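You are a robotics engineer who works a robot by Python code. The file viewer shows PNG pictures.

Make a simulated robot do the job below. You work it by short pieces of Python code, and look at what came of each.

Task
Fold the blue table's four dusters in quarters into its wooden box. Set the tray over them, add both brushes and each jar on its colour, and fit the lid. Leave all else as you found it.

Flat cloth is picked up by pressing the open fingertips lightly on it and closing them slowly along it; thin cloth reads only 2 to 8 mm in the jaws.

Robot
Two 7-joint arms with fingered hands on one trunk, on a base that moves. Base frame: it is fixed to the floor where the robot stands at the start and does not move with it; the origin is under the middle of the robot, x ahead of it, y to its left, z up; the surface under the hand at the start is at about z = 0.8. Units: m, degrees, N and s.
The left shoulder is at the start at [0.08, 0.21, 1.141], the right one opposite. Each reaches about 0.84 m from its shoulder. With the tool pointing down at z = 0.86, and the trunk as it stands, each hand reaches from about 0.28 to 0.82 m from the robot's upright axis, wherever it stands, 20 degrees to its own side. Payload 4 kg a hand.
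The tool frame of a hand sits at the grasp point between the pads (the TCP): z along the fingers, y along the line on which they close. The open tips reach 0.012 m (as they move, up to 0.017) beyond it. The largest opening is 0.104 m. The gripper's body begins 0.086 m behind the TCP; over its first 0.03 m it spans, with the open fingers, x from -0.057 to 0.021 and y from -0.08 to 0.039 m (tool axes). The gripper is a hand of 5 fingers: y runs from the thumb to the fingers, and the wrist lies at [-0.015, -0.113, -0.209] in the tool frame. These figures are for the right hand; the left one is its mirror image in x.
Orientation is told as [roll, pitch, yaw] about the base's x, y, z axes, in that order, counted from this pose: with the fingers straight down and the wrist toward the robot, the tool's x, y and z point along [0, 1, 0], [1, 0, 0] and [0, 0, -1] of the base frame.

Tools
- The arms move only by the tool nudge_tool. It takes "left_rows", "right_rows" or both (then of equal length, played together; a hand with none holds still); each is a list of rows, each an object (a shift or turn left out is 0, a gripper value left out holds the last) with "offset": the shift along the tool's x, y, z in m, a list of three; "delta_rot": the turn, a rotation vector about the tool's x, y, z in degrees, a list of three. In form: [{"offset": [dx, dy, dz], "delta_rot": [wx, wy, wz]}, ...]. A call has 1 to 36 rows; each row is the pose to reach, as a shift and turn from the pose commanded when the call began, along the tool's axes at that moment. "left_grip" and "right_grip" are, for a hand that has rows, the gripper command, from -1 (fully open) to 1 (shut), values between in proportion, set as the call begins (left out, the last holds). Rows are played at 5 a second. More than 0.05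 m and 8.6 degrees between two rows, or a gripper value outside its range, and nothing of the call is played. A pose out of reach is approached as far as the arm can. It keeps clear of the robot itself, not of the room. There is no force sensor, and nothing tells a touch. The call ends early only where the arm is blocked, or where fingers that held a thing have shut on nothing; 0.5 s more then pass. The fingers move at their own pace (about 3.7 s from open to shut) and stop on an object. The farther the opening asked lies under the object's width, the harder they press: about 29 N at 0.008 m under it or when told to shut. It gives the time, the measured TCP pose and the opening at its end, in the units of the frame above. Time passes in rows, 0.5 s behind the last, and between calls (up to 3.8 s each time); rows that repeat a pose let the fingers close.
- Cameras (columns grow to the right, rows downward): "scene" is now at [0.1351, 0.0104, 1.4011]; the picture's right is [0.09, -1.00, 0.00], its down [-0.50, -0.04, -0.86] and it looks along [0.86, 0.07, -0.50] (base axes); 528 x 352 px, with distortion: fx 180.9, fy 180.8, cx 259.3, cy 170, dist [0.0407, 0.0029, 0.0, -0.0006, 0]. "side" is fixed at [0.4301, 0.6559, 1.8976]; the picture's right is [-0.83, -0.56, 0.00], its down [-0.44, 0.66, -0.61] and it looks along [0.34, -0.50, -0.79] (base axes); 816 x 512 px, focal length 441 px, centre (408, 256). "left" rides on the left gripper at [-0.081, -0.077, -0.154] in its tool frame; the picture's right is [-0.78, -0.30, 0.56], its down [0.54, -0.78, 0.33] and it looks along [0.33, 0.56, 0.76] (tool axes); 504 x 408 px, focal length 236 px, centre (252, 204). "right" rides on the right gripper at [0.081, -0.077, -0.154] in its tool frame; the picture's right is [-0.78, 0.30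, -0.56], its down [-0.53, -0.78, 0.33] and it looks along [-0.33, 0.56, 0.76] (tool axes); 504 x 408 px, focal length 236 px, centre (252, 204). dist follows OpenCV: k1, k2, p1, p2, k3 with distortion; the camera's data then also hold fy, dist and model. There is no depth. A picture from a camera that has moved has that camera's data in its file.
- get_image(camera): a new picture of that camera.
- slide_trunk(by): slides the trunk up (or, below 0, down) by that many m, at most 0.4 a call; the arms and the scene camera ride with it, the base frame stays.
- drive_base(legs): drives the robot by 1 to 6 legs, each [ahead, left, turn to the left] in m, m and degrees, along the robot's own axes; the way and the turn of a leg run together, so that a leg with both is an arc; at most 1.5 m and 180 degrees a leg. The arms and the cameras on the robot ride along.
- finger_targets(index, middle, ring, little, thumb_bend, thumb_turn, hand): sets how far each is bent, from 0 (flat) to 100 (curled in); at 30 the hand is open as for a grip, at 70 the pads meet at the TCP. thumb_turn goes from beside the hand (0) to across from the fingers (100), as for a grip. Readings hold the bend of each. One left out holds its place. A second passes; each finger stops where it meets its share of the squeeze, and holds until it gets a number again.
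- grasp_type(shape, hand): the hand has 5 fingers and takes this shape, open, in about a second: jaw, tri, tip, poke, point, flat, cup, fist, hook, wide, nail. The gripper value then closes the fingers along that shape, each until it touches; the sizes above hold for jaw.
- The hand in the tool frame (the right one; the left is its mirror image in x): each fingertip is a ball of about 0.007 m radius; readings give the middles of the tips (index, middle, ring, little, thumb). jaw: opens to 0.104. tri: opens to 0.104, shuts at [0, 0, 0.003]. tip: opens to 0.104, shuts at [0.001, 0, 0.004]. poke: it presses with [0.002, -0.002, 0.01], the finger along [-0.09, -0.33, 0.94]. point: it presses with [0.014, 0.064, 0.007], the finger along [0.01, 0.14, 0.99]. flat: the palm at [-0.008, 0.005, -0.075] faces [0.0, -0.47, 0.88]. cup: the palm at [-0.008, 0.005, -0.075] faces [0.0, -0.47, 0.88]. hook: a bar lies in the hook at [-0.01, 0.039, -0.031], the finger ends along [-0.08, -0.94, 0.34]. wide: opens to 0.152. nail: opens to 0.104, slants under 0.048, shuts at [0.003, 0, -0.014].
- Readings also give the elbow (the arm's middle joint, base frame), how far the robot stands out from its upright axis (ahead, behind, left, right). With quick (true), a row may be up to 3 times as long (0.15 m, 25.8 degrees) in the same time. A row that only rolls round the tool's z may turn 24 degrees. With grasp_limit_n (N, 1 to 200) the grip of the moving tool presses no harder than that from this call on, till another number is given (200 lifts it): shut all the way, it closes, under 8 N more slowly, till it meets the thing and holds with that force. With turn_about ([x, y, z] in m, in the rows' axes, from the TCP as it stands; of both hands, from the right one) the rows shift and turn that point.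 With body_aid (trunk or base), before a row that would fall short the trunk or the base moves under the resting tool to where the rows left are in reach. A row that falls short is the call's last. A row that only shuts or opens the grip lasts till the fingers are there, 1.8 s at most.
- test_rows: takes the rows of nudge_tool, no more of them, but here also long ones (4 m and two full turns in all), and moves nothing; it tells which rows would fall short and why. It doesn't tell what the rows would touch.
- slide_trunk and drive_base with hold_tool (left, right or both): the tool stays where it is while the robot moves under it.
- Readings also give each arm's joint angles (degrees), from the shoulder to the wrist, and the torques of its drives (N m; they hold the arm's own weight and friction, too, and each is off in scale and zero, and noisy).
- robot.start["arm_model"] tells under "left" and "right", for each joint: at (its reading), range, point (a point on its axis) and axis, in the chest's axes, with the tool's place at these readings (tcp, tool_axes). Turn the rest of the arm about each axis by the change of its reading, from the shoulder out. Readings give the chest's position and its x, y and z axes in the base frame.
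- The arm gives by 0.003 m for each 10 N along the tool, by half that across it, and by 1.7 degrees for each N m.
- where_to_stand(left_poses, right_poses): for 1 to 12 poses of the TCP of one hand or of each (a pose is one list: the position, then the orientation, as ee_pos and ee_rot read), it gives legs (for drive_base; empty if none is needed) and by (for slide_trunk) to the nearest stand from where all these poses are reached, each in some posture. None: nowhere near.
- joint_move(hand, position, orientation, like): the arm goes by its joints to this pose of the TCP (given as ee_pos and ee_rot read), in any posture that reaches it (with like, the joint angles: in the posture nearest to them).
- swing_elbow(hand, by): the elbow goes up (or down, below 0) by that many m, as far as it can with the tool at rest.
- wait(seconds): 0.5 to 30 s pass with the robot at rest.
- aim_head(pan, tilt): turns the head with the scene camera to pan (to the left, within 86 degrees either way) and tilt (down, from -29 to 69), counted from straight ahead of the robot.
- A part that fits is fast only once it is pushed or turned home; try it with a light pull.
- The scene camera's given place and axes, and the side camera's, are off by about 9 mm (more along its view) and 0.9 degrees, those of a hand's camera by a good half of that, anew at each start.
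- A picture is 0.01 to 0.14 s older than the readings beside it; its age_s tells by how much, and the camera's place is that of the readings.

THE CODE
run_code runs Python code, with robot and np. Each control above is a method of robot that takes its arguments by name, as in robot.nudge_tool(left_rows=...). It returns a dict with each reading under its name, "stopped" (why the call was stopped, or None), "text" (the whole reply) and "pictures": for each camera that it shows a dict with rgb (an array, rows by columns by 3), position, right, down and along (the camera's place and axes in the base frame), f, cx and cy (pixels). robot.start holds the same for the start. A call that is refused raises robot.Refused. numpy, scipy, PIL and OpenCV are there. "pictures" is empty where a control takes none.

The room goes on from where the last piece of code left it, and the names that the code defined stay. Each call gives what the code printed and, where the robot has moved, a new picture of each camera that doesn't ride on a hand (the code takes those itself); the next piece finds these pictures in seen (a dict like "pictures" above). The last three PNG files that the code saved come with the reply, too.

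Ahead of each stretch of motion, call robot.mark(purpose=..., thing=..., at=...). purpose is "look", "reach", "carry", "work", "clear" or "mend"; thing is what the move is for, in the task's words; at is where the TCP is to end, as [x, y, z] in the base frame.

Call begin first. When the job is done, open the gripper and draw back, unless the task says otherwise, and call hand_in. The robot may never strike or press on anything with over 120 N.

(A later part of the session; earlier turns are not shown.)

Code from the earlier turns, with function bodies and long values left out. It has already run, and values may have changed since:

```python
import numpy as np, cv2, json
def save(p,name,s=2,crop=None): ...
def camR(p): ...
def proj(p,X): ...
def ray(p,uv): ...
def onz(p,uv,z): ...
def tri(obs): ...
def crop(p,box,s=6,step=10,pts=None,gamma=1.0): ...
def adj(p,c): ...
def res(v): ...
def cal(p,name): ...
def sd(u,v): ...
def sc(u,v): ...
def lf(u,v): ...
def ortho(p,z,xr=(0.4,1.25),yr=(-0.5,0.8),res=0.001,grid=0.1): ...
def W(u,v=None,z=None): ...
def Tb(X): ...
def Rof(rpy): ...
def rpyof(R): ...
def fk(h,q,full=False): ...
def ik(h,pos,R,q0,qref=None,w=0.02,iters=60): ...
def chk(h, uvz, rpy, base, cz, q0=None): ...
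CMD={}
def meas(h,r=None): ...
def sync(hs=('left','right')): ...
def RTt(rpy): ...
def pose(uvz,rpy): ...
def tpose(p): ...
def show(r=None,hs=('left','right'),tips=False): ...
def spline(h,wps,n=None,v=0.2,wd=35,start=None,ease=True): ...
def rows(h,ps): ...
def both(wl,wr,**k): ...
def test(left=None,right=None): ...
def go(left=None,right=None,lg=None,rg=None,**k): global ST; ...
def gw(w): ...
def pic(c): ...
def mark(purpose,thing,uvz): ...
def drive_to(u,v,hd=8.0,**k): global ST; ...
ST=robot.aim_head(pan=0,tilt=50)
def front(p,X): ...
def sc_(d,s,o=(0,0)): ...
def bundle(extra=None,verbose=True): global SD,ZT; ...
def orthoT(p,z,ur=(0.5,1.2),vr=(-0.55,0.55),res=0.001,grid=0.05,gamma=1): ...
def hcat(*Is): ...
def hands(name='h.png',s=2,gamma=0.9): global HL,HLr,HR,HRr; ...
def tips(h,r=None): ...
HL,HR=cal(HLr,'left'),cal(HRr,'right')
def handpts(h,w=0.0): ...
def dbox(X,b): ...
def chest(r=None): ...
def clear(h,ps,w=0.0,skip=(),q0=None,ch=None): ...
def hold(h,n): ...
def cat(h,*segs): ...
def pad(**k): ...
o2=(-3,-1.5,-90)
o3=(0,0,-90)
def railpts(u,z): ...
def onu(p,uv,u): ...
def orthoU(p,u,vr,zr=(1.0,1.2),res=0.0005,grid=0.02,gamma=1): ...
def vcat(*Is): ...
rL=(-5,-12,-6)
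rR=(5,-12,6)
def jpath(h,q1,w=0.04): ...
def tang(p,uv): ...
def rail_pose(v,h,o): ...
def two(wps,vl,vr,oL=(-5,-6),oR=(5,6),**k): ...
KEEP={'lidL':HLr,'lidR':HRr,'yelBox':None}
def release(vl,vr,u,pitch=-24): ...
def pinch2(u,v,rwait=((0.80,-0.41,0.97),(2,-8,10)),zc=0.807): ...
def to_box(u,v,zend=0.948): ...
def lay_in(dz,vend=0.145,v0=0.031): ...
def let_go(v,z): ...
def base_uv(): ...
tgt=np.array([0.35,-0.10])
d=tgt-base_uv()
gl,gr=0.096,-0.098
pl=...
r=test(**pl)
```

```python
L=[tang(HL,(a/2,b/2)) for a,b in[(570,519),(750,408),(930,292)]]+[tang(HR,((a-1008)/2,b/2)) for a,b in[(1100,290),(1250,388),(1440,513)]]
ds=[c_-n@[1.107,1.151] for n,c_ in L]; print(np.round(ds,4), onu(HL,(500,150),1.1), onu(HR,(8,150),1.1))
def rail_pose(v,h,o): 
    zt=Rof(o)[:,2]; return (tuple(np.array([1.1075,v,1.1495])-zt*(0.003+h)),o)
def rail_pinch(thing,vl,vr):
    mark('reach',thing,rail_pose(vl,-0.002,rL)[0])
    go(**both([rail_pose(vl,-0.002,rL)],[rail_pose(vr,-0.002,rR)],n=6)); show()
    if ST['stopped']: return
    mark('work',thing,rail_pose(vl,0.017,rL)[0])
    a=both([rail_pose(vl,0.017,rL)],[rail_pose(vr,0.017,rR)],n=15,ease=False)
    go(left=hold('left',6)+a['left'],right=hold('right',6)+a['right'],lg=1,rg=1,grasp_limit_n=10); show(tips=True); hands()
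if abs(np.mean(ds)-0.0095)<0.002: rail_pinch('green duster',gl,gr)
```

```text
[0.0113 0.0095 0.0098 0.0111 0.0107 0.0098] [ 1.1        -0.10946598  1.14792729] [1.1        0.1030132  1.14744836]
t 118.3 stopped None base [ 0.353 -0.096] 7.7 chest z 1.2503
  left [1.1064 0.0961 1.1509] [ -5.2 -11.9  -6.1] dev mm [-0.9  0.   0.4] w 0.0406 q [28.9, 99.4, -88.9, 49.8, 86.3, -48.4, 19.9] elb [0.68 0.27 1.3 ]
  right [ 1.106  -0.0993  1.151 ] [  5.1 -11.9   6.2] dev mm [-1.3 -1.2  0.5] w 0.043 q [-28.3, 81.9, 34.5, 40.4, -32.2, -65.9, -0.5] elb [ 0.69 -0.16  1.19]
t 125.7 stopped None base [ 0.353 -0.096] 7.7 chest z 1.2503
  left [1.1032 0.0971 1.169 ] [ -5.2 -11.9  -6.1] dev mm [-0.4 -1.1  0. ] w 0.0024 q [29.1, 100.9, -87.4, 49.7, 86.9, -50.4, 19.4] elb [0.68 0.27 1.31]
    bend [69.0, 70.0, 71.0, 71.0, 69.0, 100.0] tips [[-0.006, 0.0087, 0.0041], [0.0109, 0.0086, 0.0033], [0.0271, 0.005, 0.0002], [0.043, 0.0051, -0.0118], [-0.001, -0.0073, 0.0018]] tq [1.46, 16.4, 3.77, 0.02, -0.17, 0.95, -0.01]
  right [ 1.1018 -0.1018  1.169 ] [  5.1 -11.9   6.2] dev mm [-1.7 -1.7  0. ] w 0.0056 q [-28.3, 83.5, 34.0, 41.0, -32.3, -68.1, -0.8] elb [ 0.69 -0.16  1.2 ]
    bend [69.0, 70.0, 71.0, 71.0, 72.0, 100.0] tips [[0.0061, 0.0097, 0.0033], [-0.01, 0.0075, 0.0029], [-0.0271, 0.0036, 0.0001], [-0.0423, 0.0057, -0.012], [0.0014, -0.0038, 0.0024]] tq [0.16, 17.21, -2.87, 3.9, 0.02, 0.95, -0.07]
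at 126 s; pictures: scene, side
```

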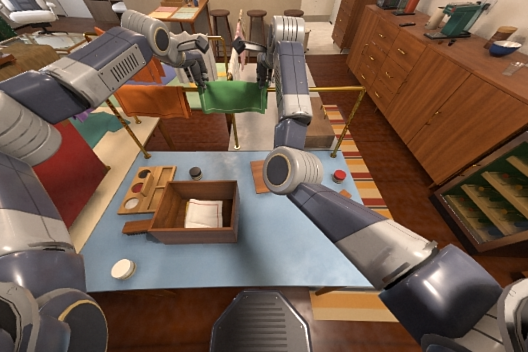

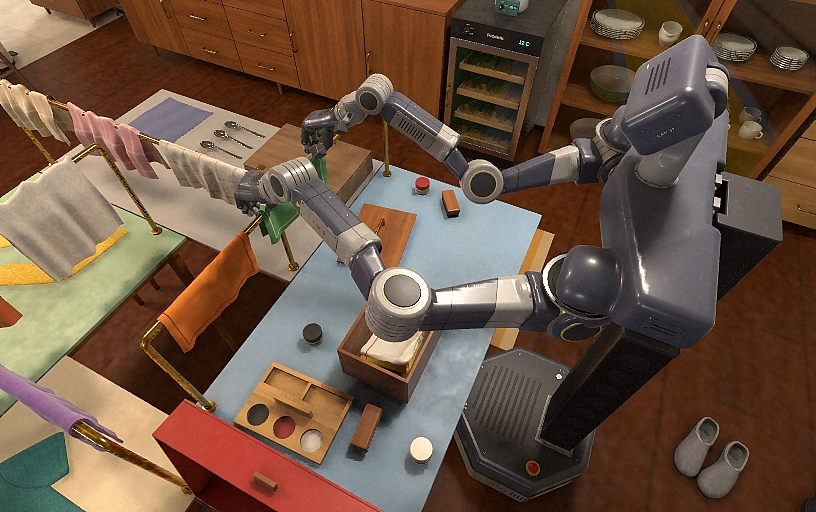

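View /workdir/runs/start0/h.png

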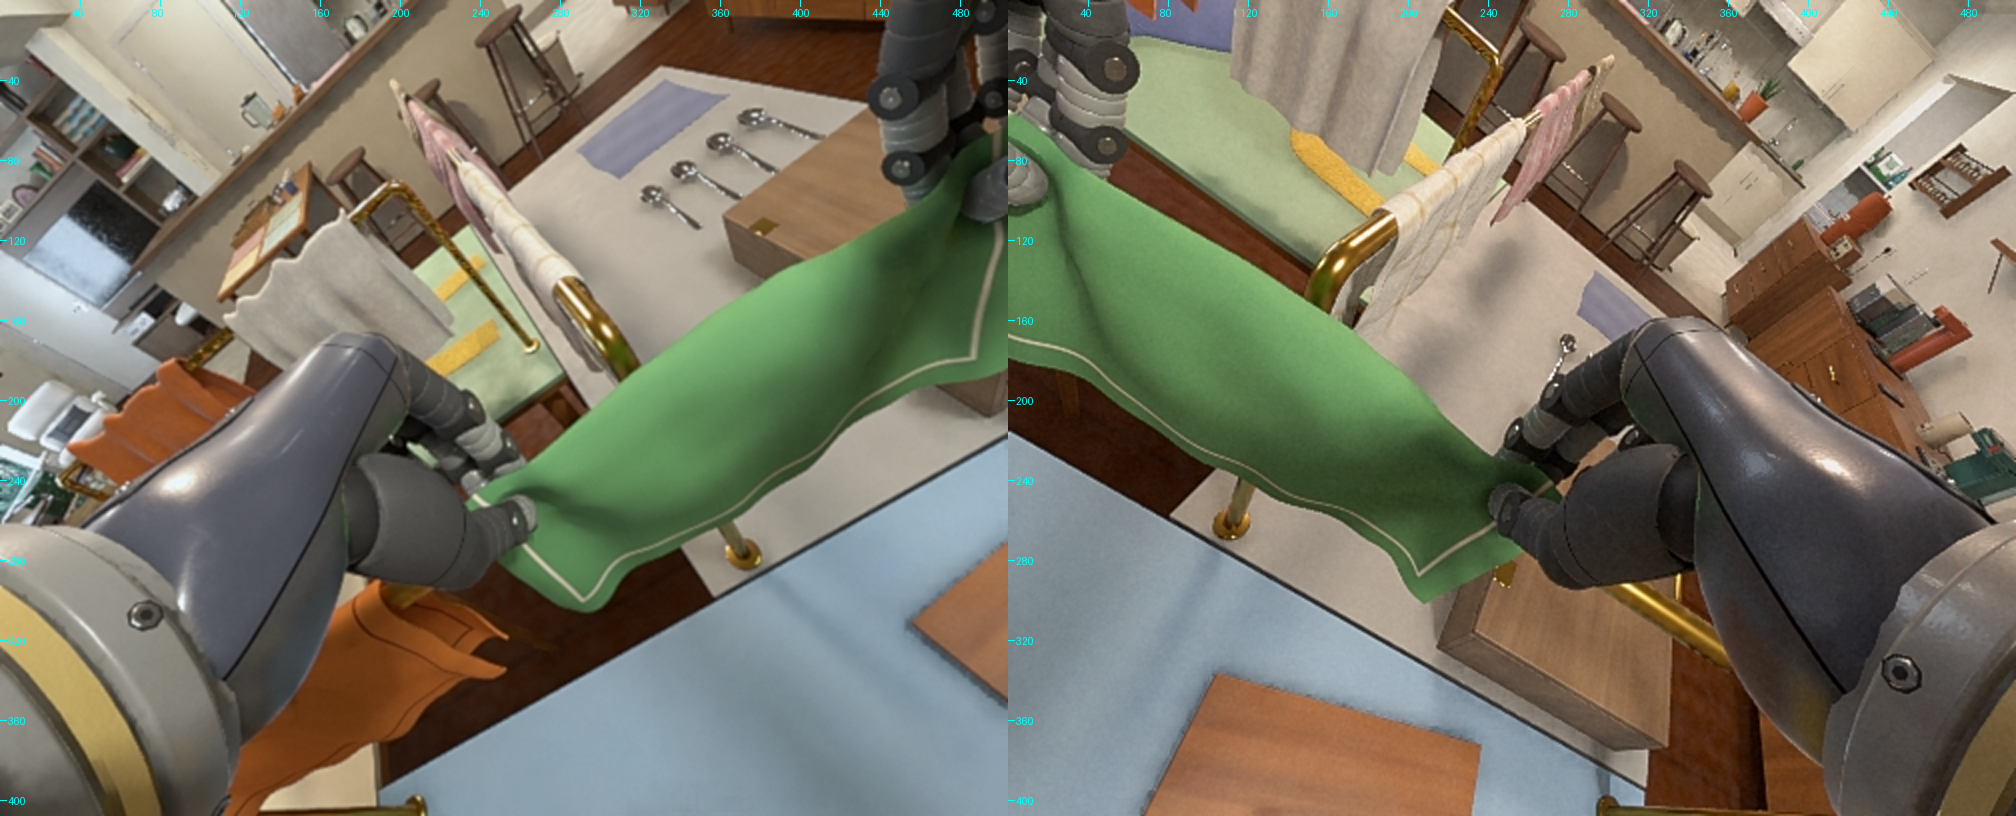

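```python
vl,vr=tpose(CMD['left'])[0][1],tpose(CMD['right'])[0][1]; sep=vl-vr; print(vl,vr,sep)
pl=two([(1.097,1.21,-13),(1.065,1.26,-14),(1.015,1.265,-14,-0.02),(0.985,1.22,-12,-0.08)],vl,vr,v=0.12)
r=test(**pl)
if 'every row is in reach' in r['text']:
    mark('carry','green duster',(0.985,vl-0.08,1.22))
    go(**pl); show(); hands()
    if not ST['stopped'] and min(ST['left_gripper_width'],ST['right_gripper_width'])>=0:
        mark('carry','green duster',(0.845,vl-0.1,1.22))
        drive_to(0.212,-0.118); show(); hands('h2.png')
```

```text
0.09816656569122449 -0.10016656569122447 0.19833313138244896
every row is in reach
left fingertips at the last pose, as now bent (base frame): [[0.981, 0.148, 1.218], [0.981, 0.165, 1.218], [0.977, 0.181, 1.218], [0.974, 0.198, 1.229], [0.966, 0.153, 1.216]]
right fingertips at the last pose, as now bent (base frame): [[1.008, -0.035, 1.219], [1.01, -0.051, 1.218], [1.01, -0.069, 1.218], [1.014, -0.084, 1.229], [0.996, -0.044, 1.218]]
t 130.7 stopped None base [ 0.353 -0.096] 7.7 chest z 1.251
  left [0.9839 0.0171 1.2191] [ -4.7 -12.2  -5.9] dev mm [-1.1 -1.  -0.9] w 0.0 q [23.5, 82.1, -46.1, 82.2, 44.3, -88.8, 33.4] elb [0.7  0.24 1.2 ]
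  right [ 0.9834 -0.1831  1.2198] [  5.  -12.    6.1] dev mm [-1.6 -3.  -0.2] w 0.0053 q [-34.2, 77.1, 35.3, 80.9, -31.2, -94.9, -17.0] elb [ 0.66 -0.14  1.17]
t 132.7 stopped None base [ 0.213 -0.118] 8.6 chest z 1.251
  left [ 0.8429 -0.0021  1.2195] [ -4.8 -12.3  -5.5] dev mm [0. 0. 0.] w 0.0 q [23.4, 82.2, -46.1, 81.9, 44.2, -88.6, 33.4] elb [0.56 0.22 1.2 ]
  right [ 0.8431 -0.2019  1.2201] [  5.  -12.    6.4] dev mm [0. 0. 0.] w 0.0053 q [-34.2, 77.2, 35.3, 80.7, -31.2, -94.8, -16.9] elb [ 0.52 -0.16  1.17]
at 133 s; pictures: scene, side
```

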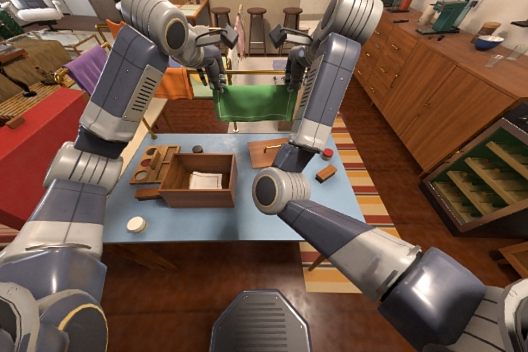

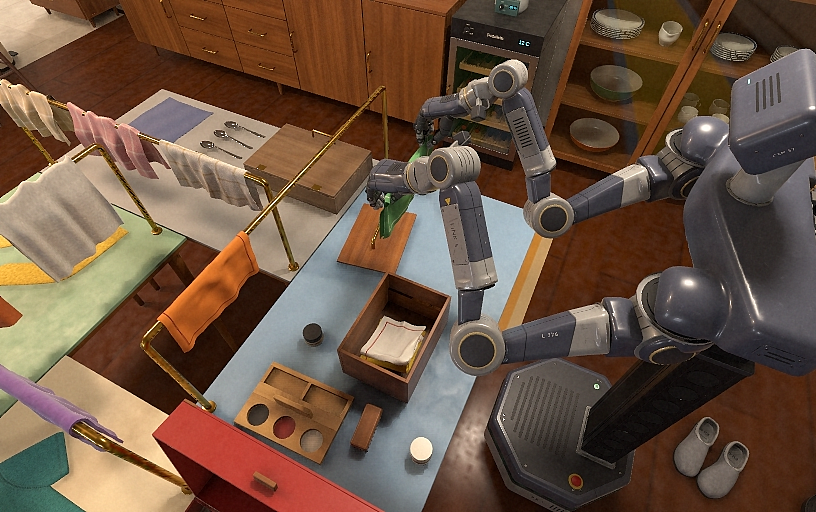

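View /workdir/runs/start0/h2.png

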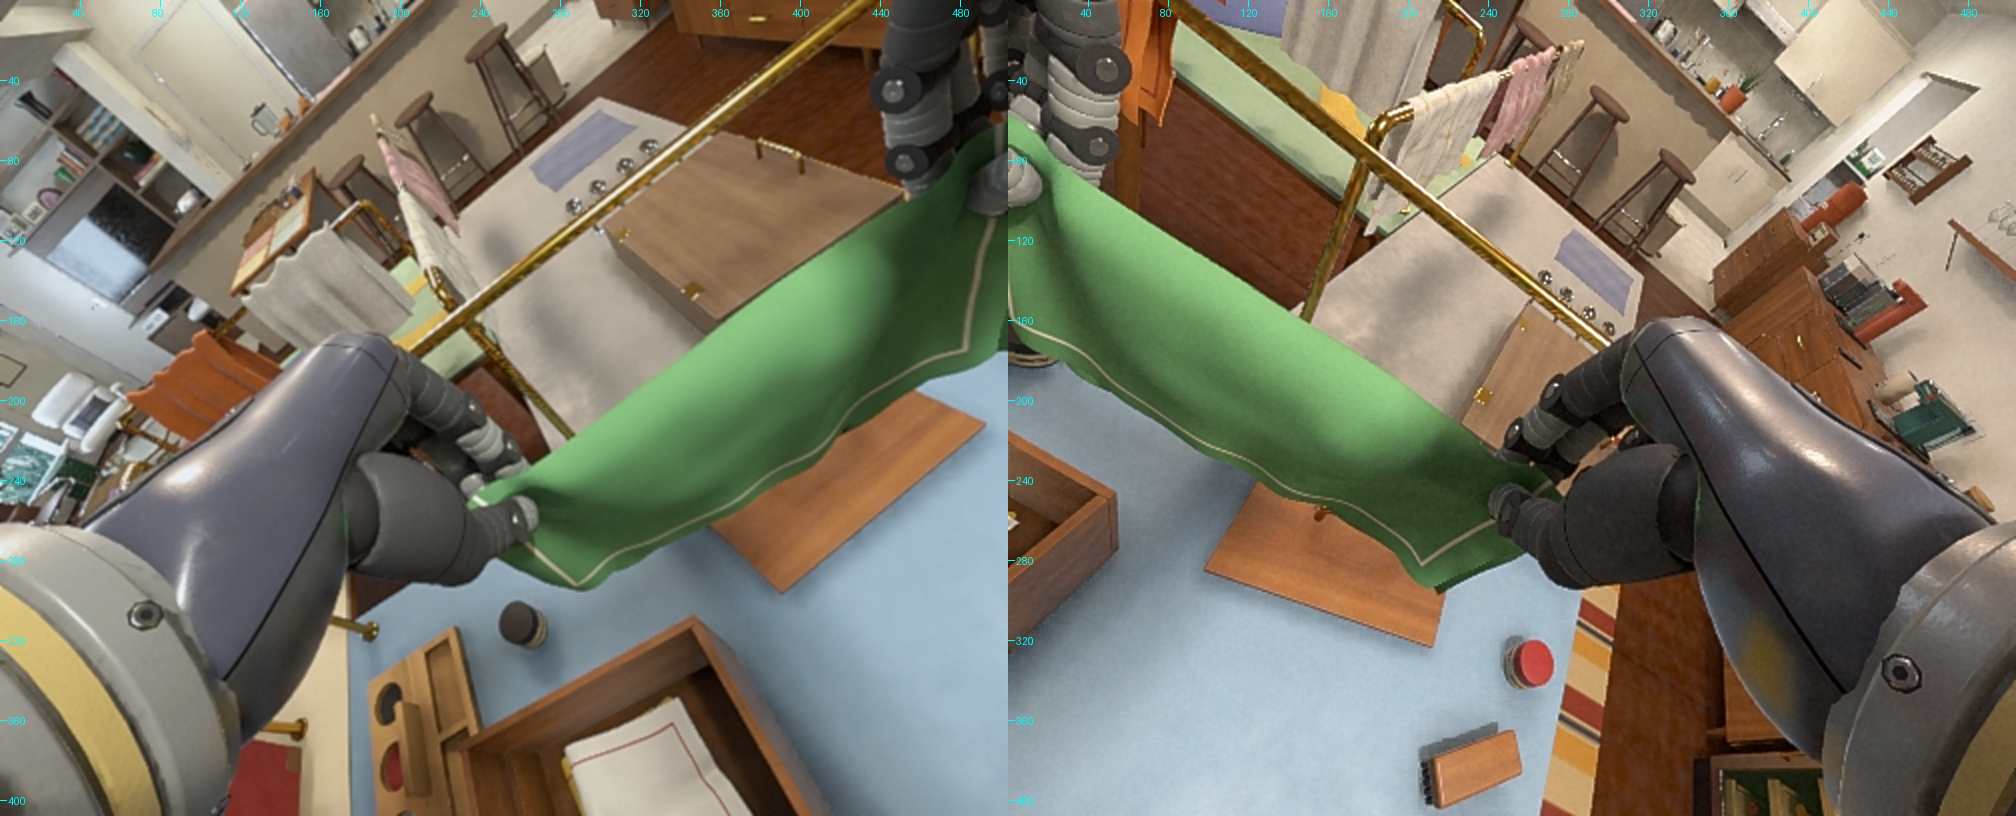

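```python
KEEP['g_L']=HLr; KEEP['g_R']=HRr
vl,vr=-0.114,-0.3135
def lay_strip(vl,vr,dv=0.025):
    return two([(0.857,1.11,-11,dv),(0.865,0.951,-10),(0.832,0.912,-13),(0.785,0.872,-18),(0.745,0.837,-22),(0.72,0.823,-24)],vl,vr,oL=(-4,-7),oR=(4,8),v=0.14)
pl=lay_strip(vl,vr)
for h in pl: clear(h,pl[h])
r=test(**pl)
if 'every row is in reach' in r['text']:
    mark('work','green duster',(0.72,vl,0.823))
    go(**pl); show(); hands()
```

```text
left ikerr 0.000 q [44.0, 15.0, -91.0, 88.0, -34.0, -43.0, 63.0] {'boxN': (0.032, 20, [0.035, -0.03, -0.118]), 'boxR': (0.032, 20, [0.035, -0.03, -0.118]), 'table': (0.01, 22, [-0.0, -0.007, 0.002])}
right ikerr 0.000 q [-86.0, 22.0, 117.0, 95.0, 35.0, -46.0, -64.0] {'table': (0.01, 22, [0.0, -0.007, 0.002])}
every row is in reach
left fingertips at the last pose, as now bent (base frame): [[0.737, -0.018, 0.822], [0.736, -0.001, 0.822], [0.733, 0.015, 0.823], [0.727, 0.032, 0.832], [0.724, -0.013, 0.817]]
right fingertips at the last pose, as now bent (base frame): [[0.766, -0.201, 0.823], [0.769, -0.217, 0.822], [0.769, -0.234, 0.822], [0.771, -0.25, 0.833], [0.754, -0.21, 0.82]]
t 140.0 stopped None base [ 0.213 -0.119] 8.6 chest z 1.2513
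  left [ 0.7198 -0.1131  0.8226] [ -3.7 -23.9  -7.3] dev mm [-0.2  0.9 -0.4] w 0.0 q [45.6, 14.7, -92.4, 87.9, -33.6, -42.6, 62.4] elb [0.33 0.16 0.96]
  right [ 0.7212 -0.3127  0.8223] [  3.9 -23.7   7.9] dev mm [ 1.2  0.8 -0.7] w 0.0035 q [-57.9, -12.7, 55.3, 94.7, 26.4, -27.7, -14.3] elb [ 0.24 -0.39  0.96]
at 140 s; pictures: scene, side
```

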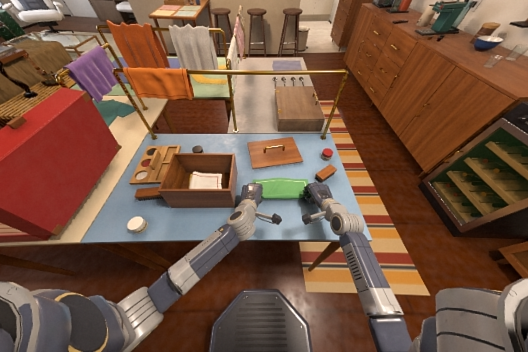

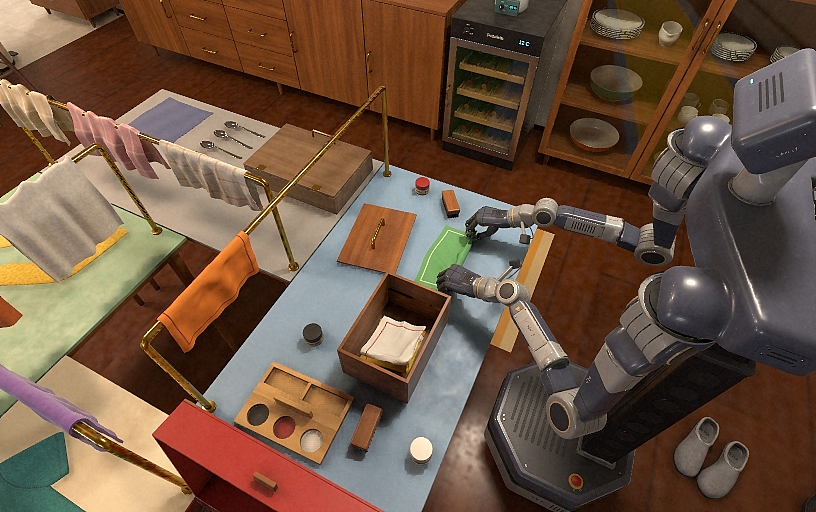

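View /workdir/runs/start0/h.png

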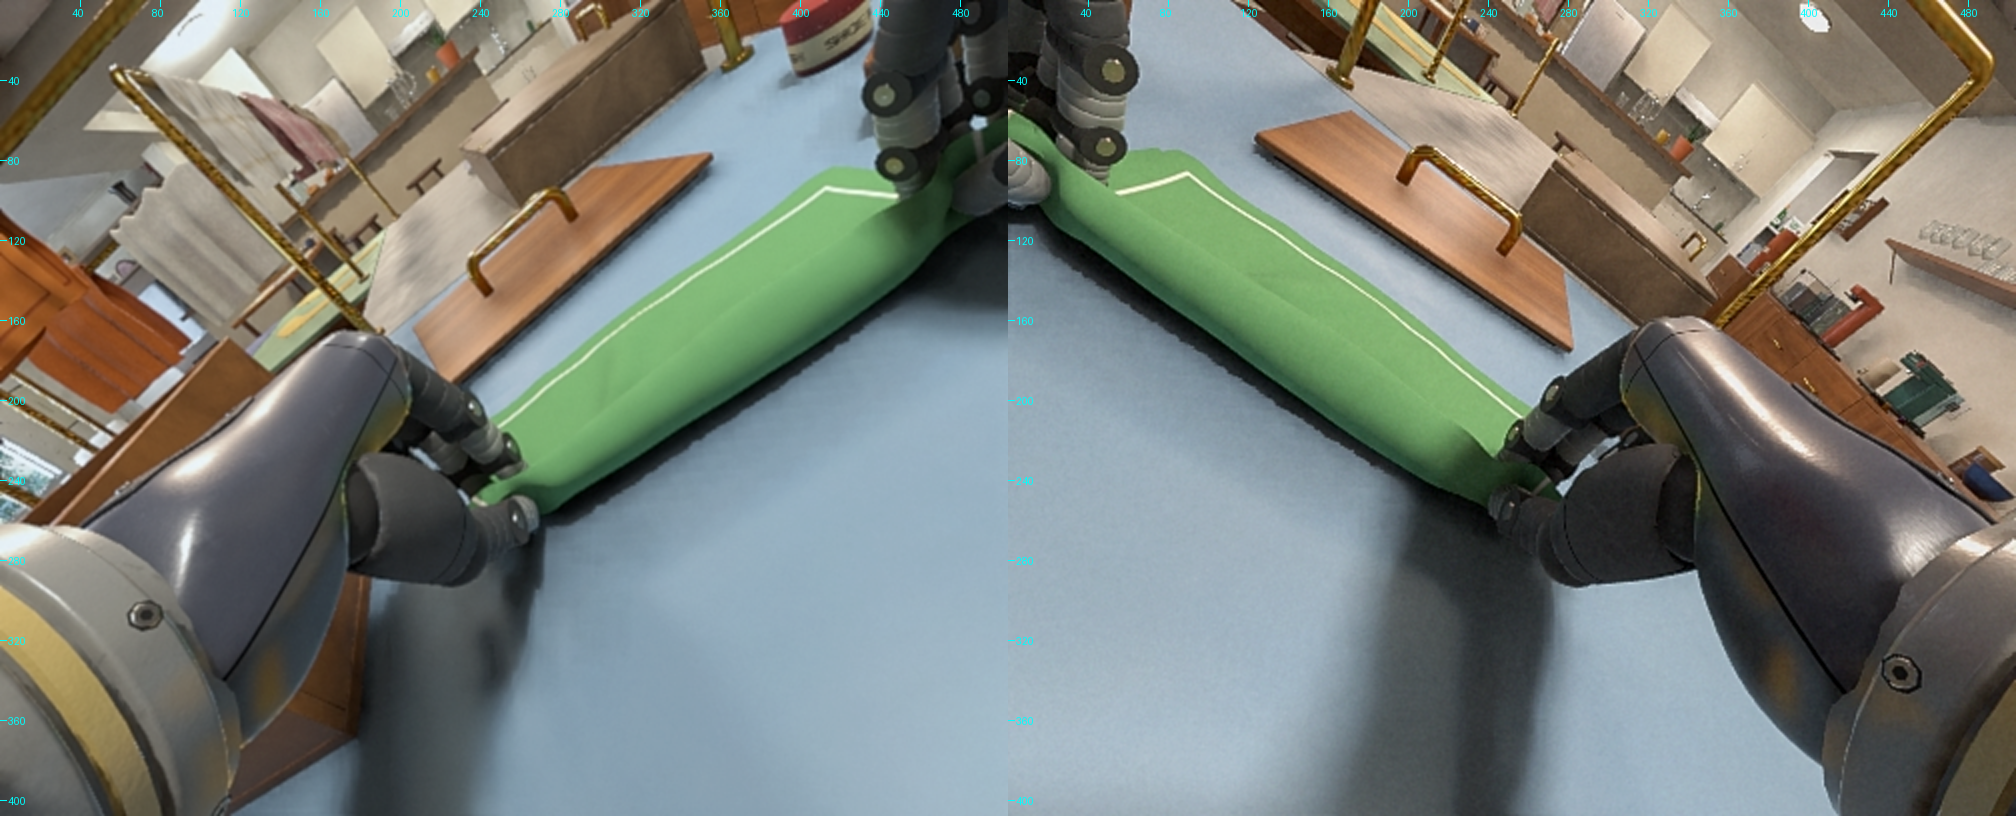

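```python
pl=release(vl,vr,0.72)
mark('clear','green duster',(0.692,vl-0.003,0.868))
go(**pl,lg=gw(0.062),rg=gw(0.042),grasp_limit_n=200); show(); hands()
SDn=pic('side'); ur,vr_=(0.66,0.9),(-0.38,-0.05)
hcat(orthoT(HL,0.803,ur,vr_,0.0005),orthoT(HR,0.803,ur,vr_,0.0005),orthoT(SDn,0.803,ur,vr_,0.0005)).save('a.png')
hcat(crop(HL,(230,90,504,310),3,20),crop(HR,(0,80,274,300),3,20)).save('b.png')
```

```text
t 143.1 stopped None base [ 0.213 -0.119] 8.6 chest z 1.2513
  left [ 0.6918 -0.1157  0.8677] [ -2.8 -18.8  -9.8] dev mm [-0.2  1.3 -0.3] w 0.064 q [46.0, 16.8, -93.1, 100.1, -20.5, -55.4, 49.7] elb [0.34 0.17 0.96]
  right [ 0.6927 -0.3177  0.8679] [  3.1 -19.2   8.1] dev mm [ 0.7  0.8 -0.1] w 0.0423 q [-53.0, -14.6, 52.4, 107.7, 20.9, -42.7, -7.6] elb [ 0.23 -0.39  0.96]
at 143 s; pictures: scene, side, a.png, b.png
```

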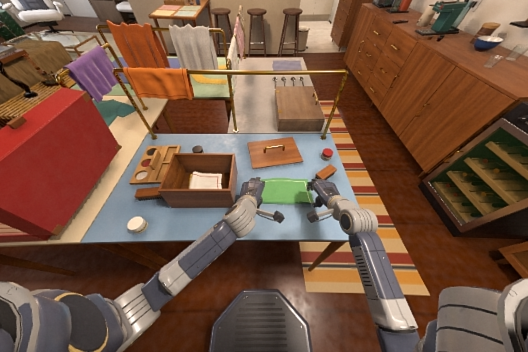

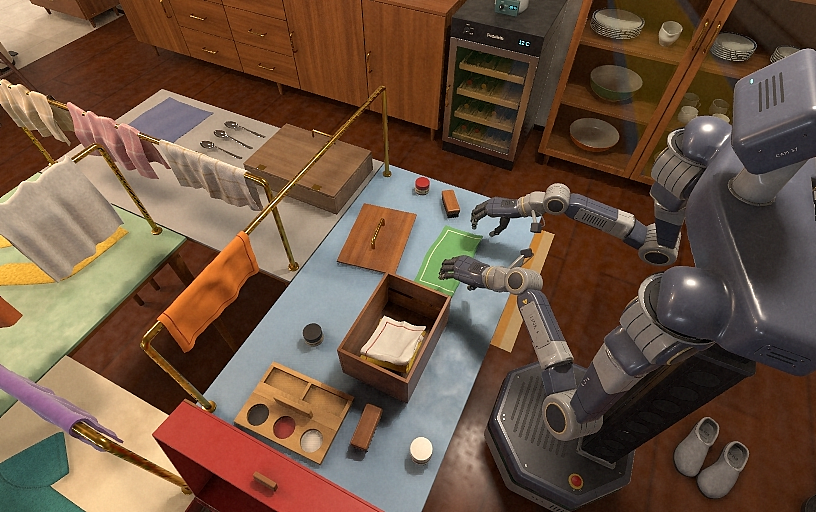

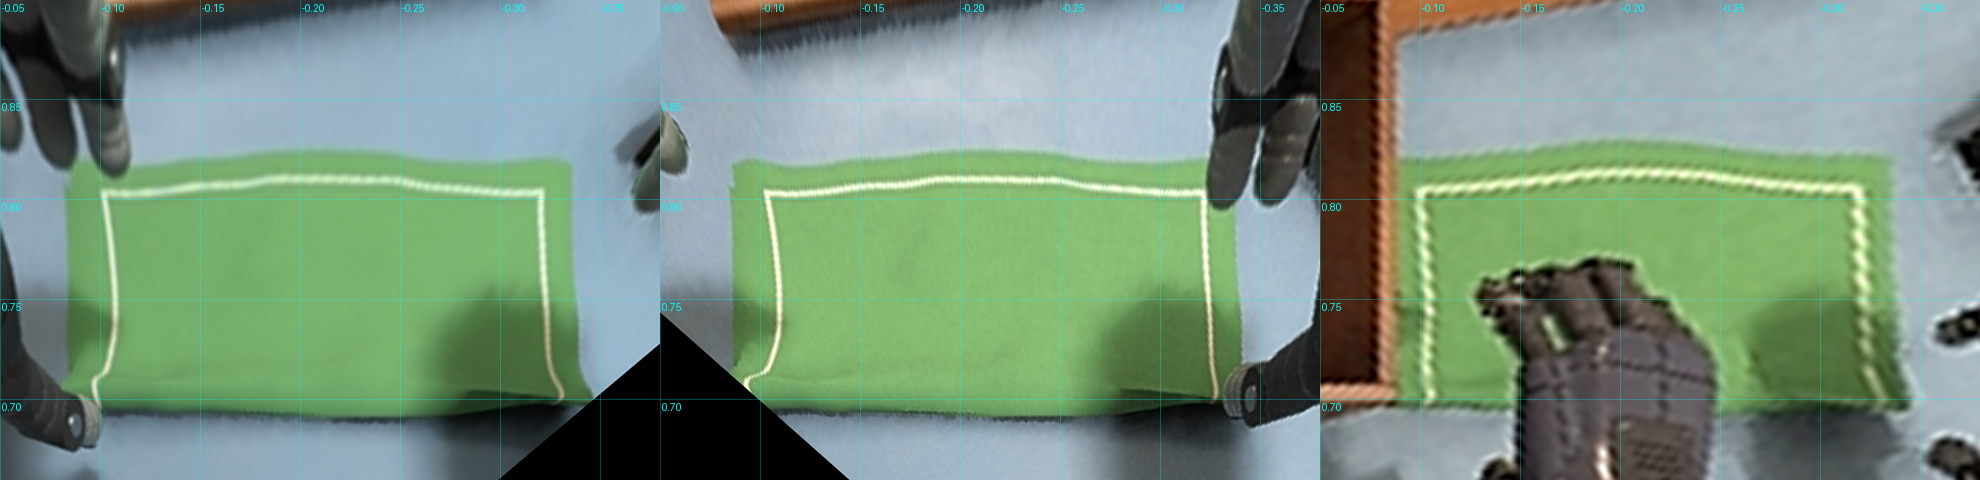

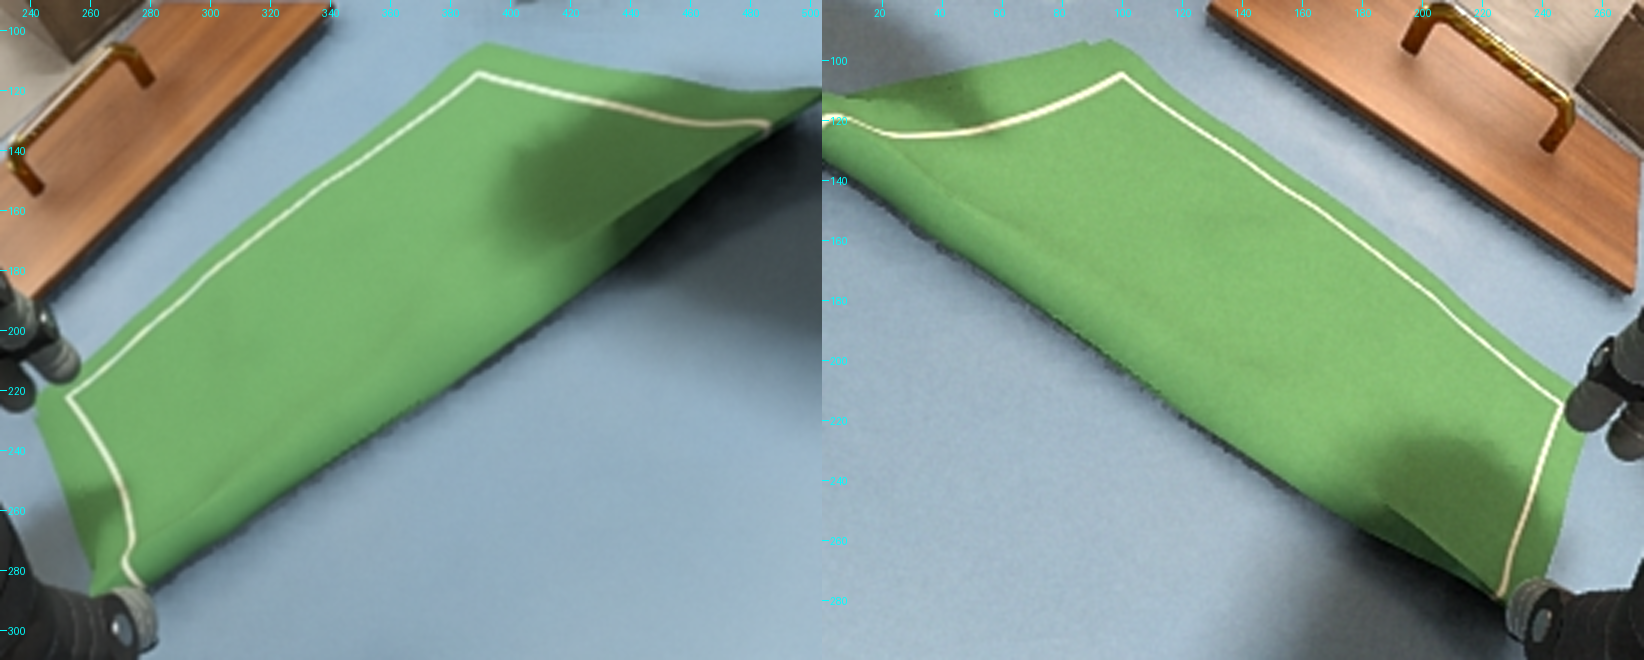

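```python
pu,pv=0.751,-0.2115
pl=pinch2(pu,pv)
r=test(**pl)
if 'every row is in reach' in r['text']:
    mark('reach','green duster',(pu,pv,0.807))
    go(**pl); show()
    mark('work','green duster',(pu,pv,0.808))
    go(left=spline('left',[((pu,pv,0.808),o2)],n=11),lg=1); show(hs=('left',),tips=True); hands()
```

```text
left ikerr 0.000 q [-7.0, 58.0, -61.0, 28.0, 90.0, -60.0, -73.0] {'table': (-0.004, 17, [-0.0, -0.037, 0.002])}
right ikerr 0.000 q [-16.0, 44.0, 53.0, 88.0, -1.0, -85.0, -48.0] {}
every row is in reach
left fingertips at the last pose, as now bent (base frame): [[0.772, -0.142, 0.804], [0.79, -0.14, 0.803], [0.806, -0.138, 0.805], [0.822, -0.138, 0.817], [0.768, -0.065, 0.803]]
right fingertips at the last pose, as now bent (base frame): [[0.875, -0.28, 0.97], [0.88, -0.296, 0.969], [0.886, -0.311, 0.973], [0.891, -0.326, 0.984], [0.822, -0.303, 0.962]]
t 147.3 stopped None base [ 0.213 -0.119] 8.6 chest z 1.2522
  left [ 0.7524 -0.2113  0.8128] [ -3.   -0.9 -90. ] dev mm [1.4 0.2 5.8] w 0.0553 q [-5.4, 60.2, -71.2, 30.1, 97.7, -57.7, -70.8] elb [0.55 0.09 1.1 ]
  right [ 0.8    -0.4092  0.9696] [ 2.  -8.  10.1] dev mm [ 0.   0.8 -0.4] w 0.0423 q [-16.7, 44.5, 54.6, 88.7, -1.5, -85.7, -48.5] elb [ 0.48 -0.26  1.03]
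t 150.3 stopped None base [ 0.213 -0.119] 8.6 chest z 1.2521
  left [ 0.7512 -0.2122  0.8121] [ -3.2  -1.9 -90.1] dev mm [ 0.2 -0.7  4.1] w 0.0066 q [-5.2, 59.7, -70.7, 30.1, 98.3, -57.7, -71.8] elb [0.55 0.09 1.09]
    bend [63.0, 70.0, 70.0, 70.0, 70.0, 100.0] tips [[-0.0016, 0.0153, 0.0046], [0.0109, 0.0081, 0.0023], [0.0282, 0.0054, -0.0002], [0.0436, 0.0061, -0.012], [-0.0036, 0.002, -0.002]] tq [1.66, 12.63, 0.54, 1.72, -0.39, 0.46, -0.22]
at 150 s; pictures: scene, side
```

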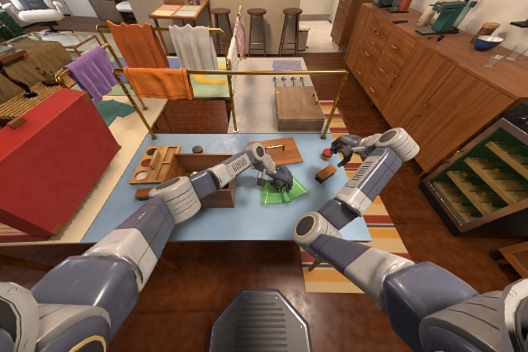

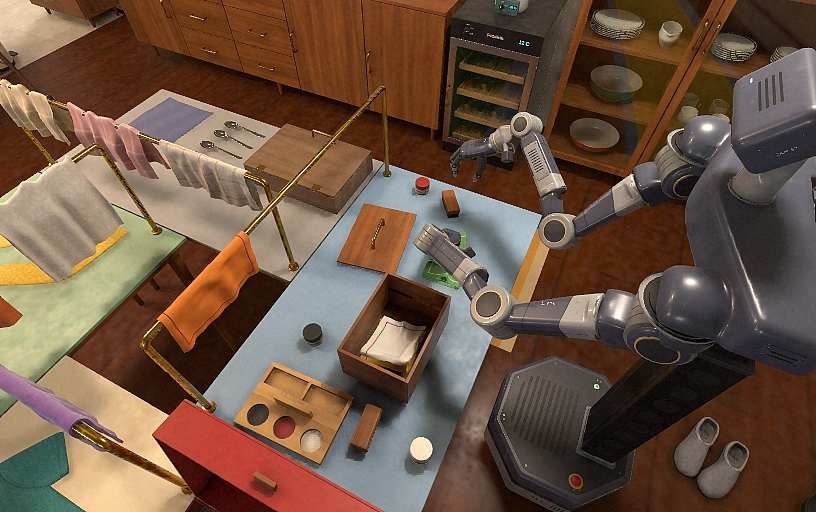

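View /workdir/runs/start0/h.png

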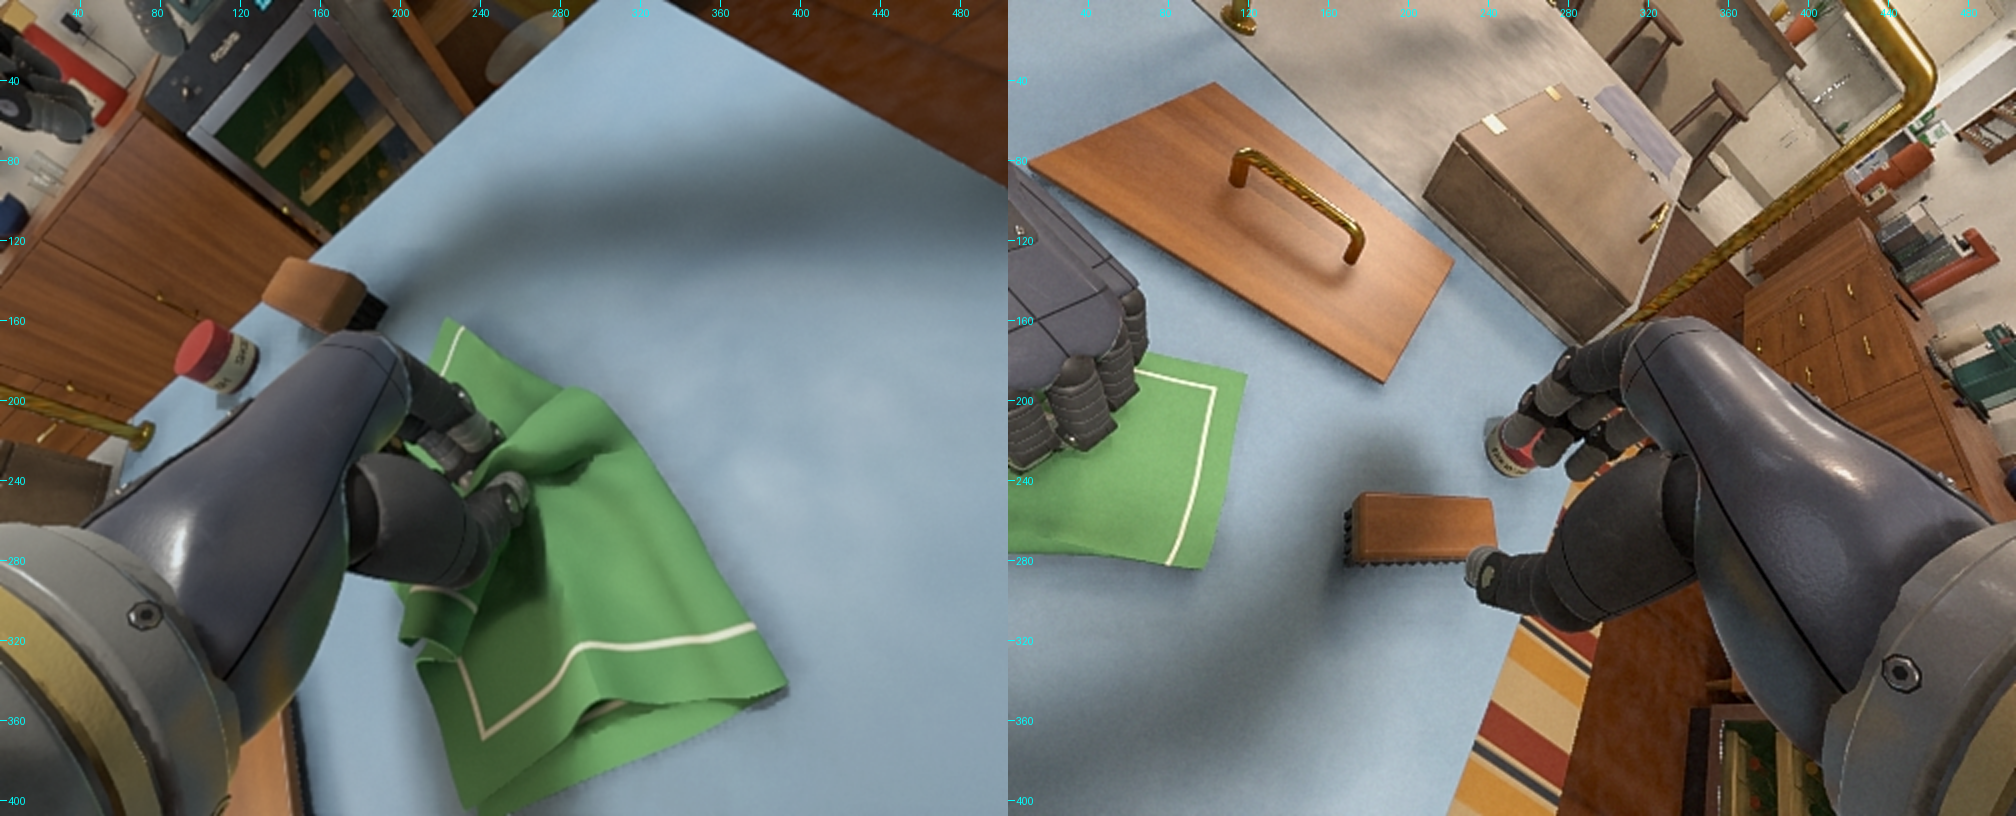

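```python
print(Tb(tips('left')).round(4))
SCn=pic('scene'); SDn=pic('side'); ur,vr_=(0.66,0.88),(-0.36,-0.07)
hcat(orthoT(HL,0.803,ur,vr_,0.0005),orthoT(HR,0.803,ur,vr_,0.0005),orthoT(SCn,0.803,ur,vr_,0.0005)).save('a.png')
hcat(crop(HL,(180,150,410,408),4,20,gamma=0.85),crop(HR,(0,130,140,300),5,20,gamma=0.85)).save('b.png')
```

```text
[[ 0.7493 -0.2276  0.8081]
 [ 0.7619 -0.2204  0.8095]
 [ 0.7793 -0.2177  0.8109]
 [ 0.7954 -0.2181  0.8218]
 [ 0.7477 -0.2141  0.8144]]
at 151 s; pictures: a.png, b.png
```

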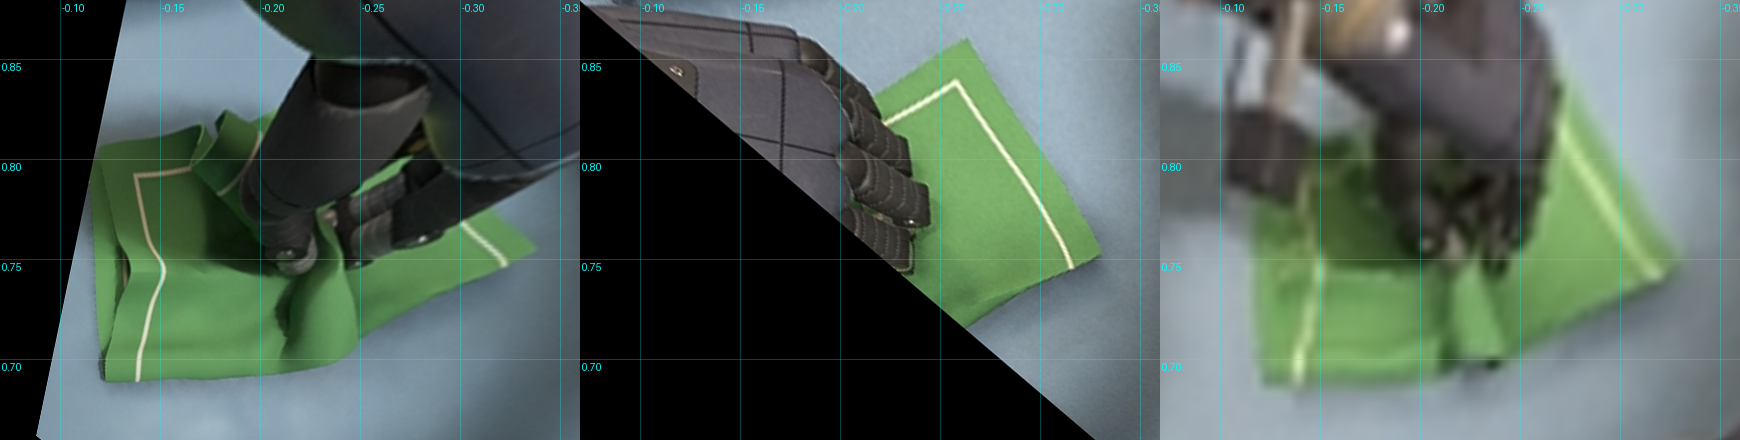

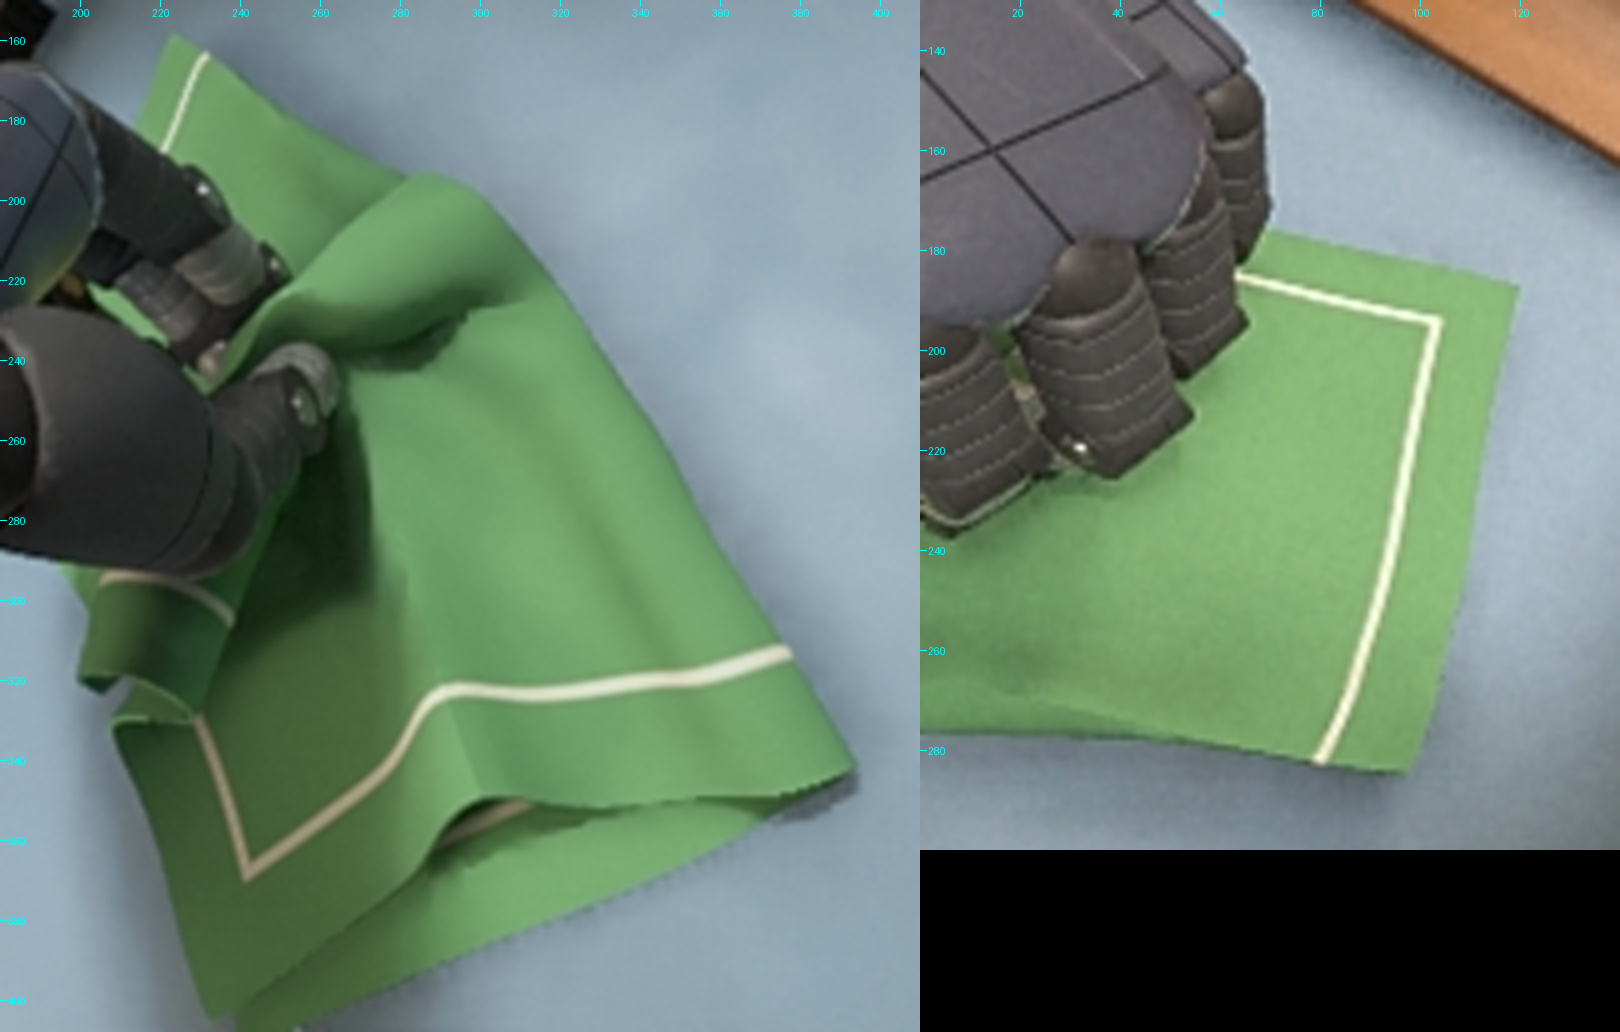

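```python
pl=cat('left',([((pu,pv,0.88),o2),((pu+0.002,pv+0.015,0.965),(-1,0,-90))],dict(v=0.12)))
mark('carry','green duster',(pu+0.002,pv+0.015,0.965))
go(left=pl); show(hs=('left',),tips=True); hands()
hcat(crop(pic('scene'),(245,130,315,210),9,10),crop(pic('side'),(400,195,495,275),9,10)).save('a.png')
```

```text
t 153.2 stopped None base [ 0.213 -0.119] 8.6 chest z 1.2509
  left [ 0.753  -0.1957  0.9648] [ -1.   -0.1 -90. ] dev mm [-0.   0.8 -0.2] w 0.0003 q [7.1, 73.2, -75.9, 55.3, 96.3, -66.4, -49.7] elb [0.57 0.15 1.16]
    bend [61.0, 73.0, 71.0, 71.0, 75.0, 100.0] tips [[-0.0077, 0.0163, 0.0059], [0.0124, 0.0003, 0.0002], [0.0284, 0.0015, -0.0007], [0.0418, 0.0029, -0.0118], [-0.0053, 0.0031, -0.0006]] tq [2.1, 15.3, 4.31, 3.06, 0.54, 0.79, 0.1]
at 154 s; pictures: scene, side, a.png
```

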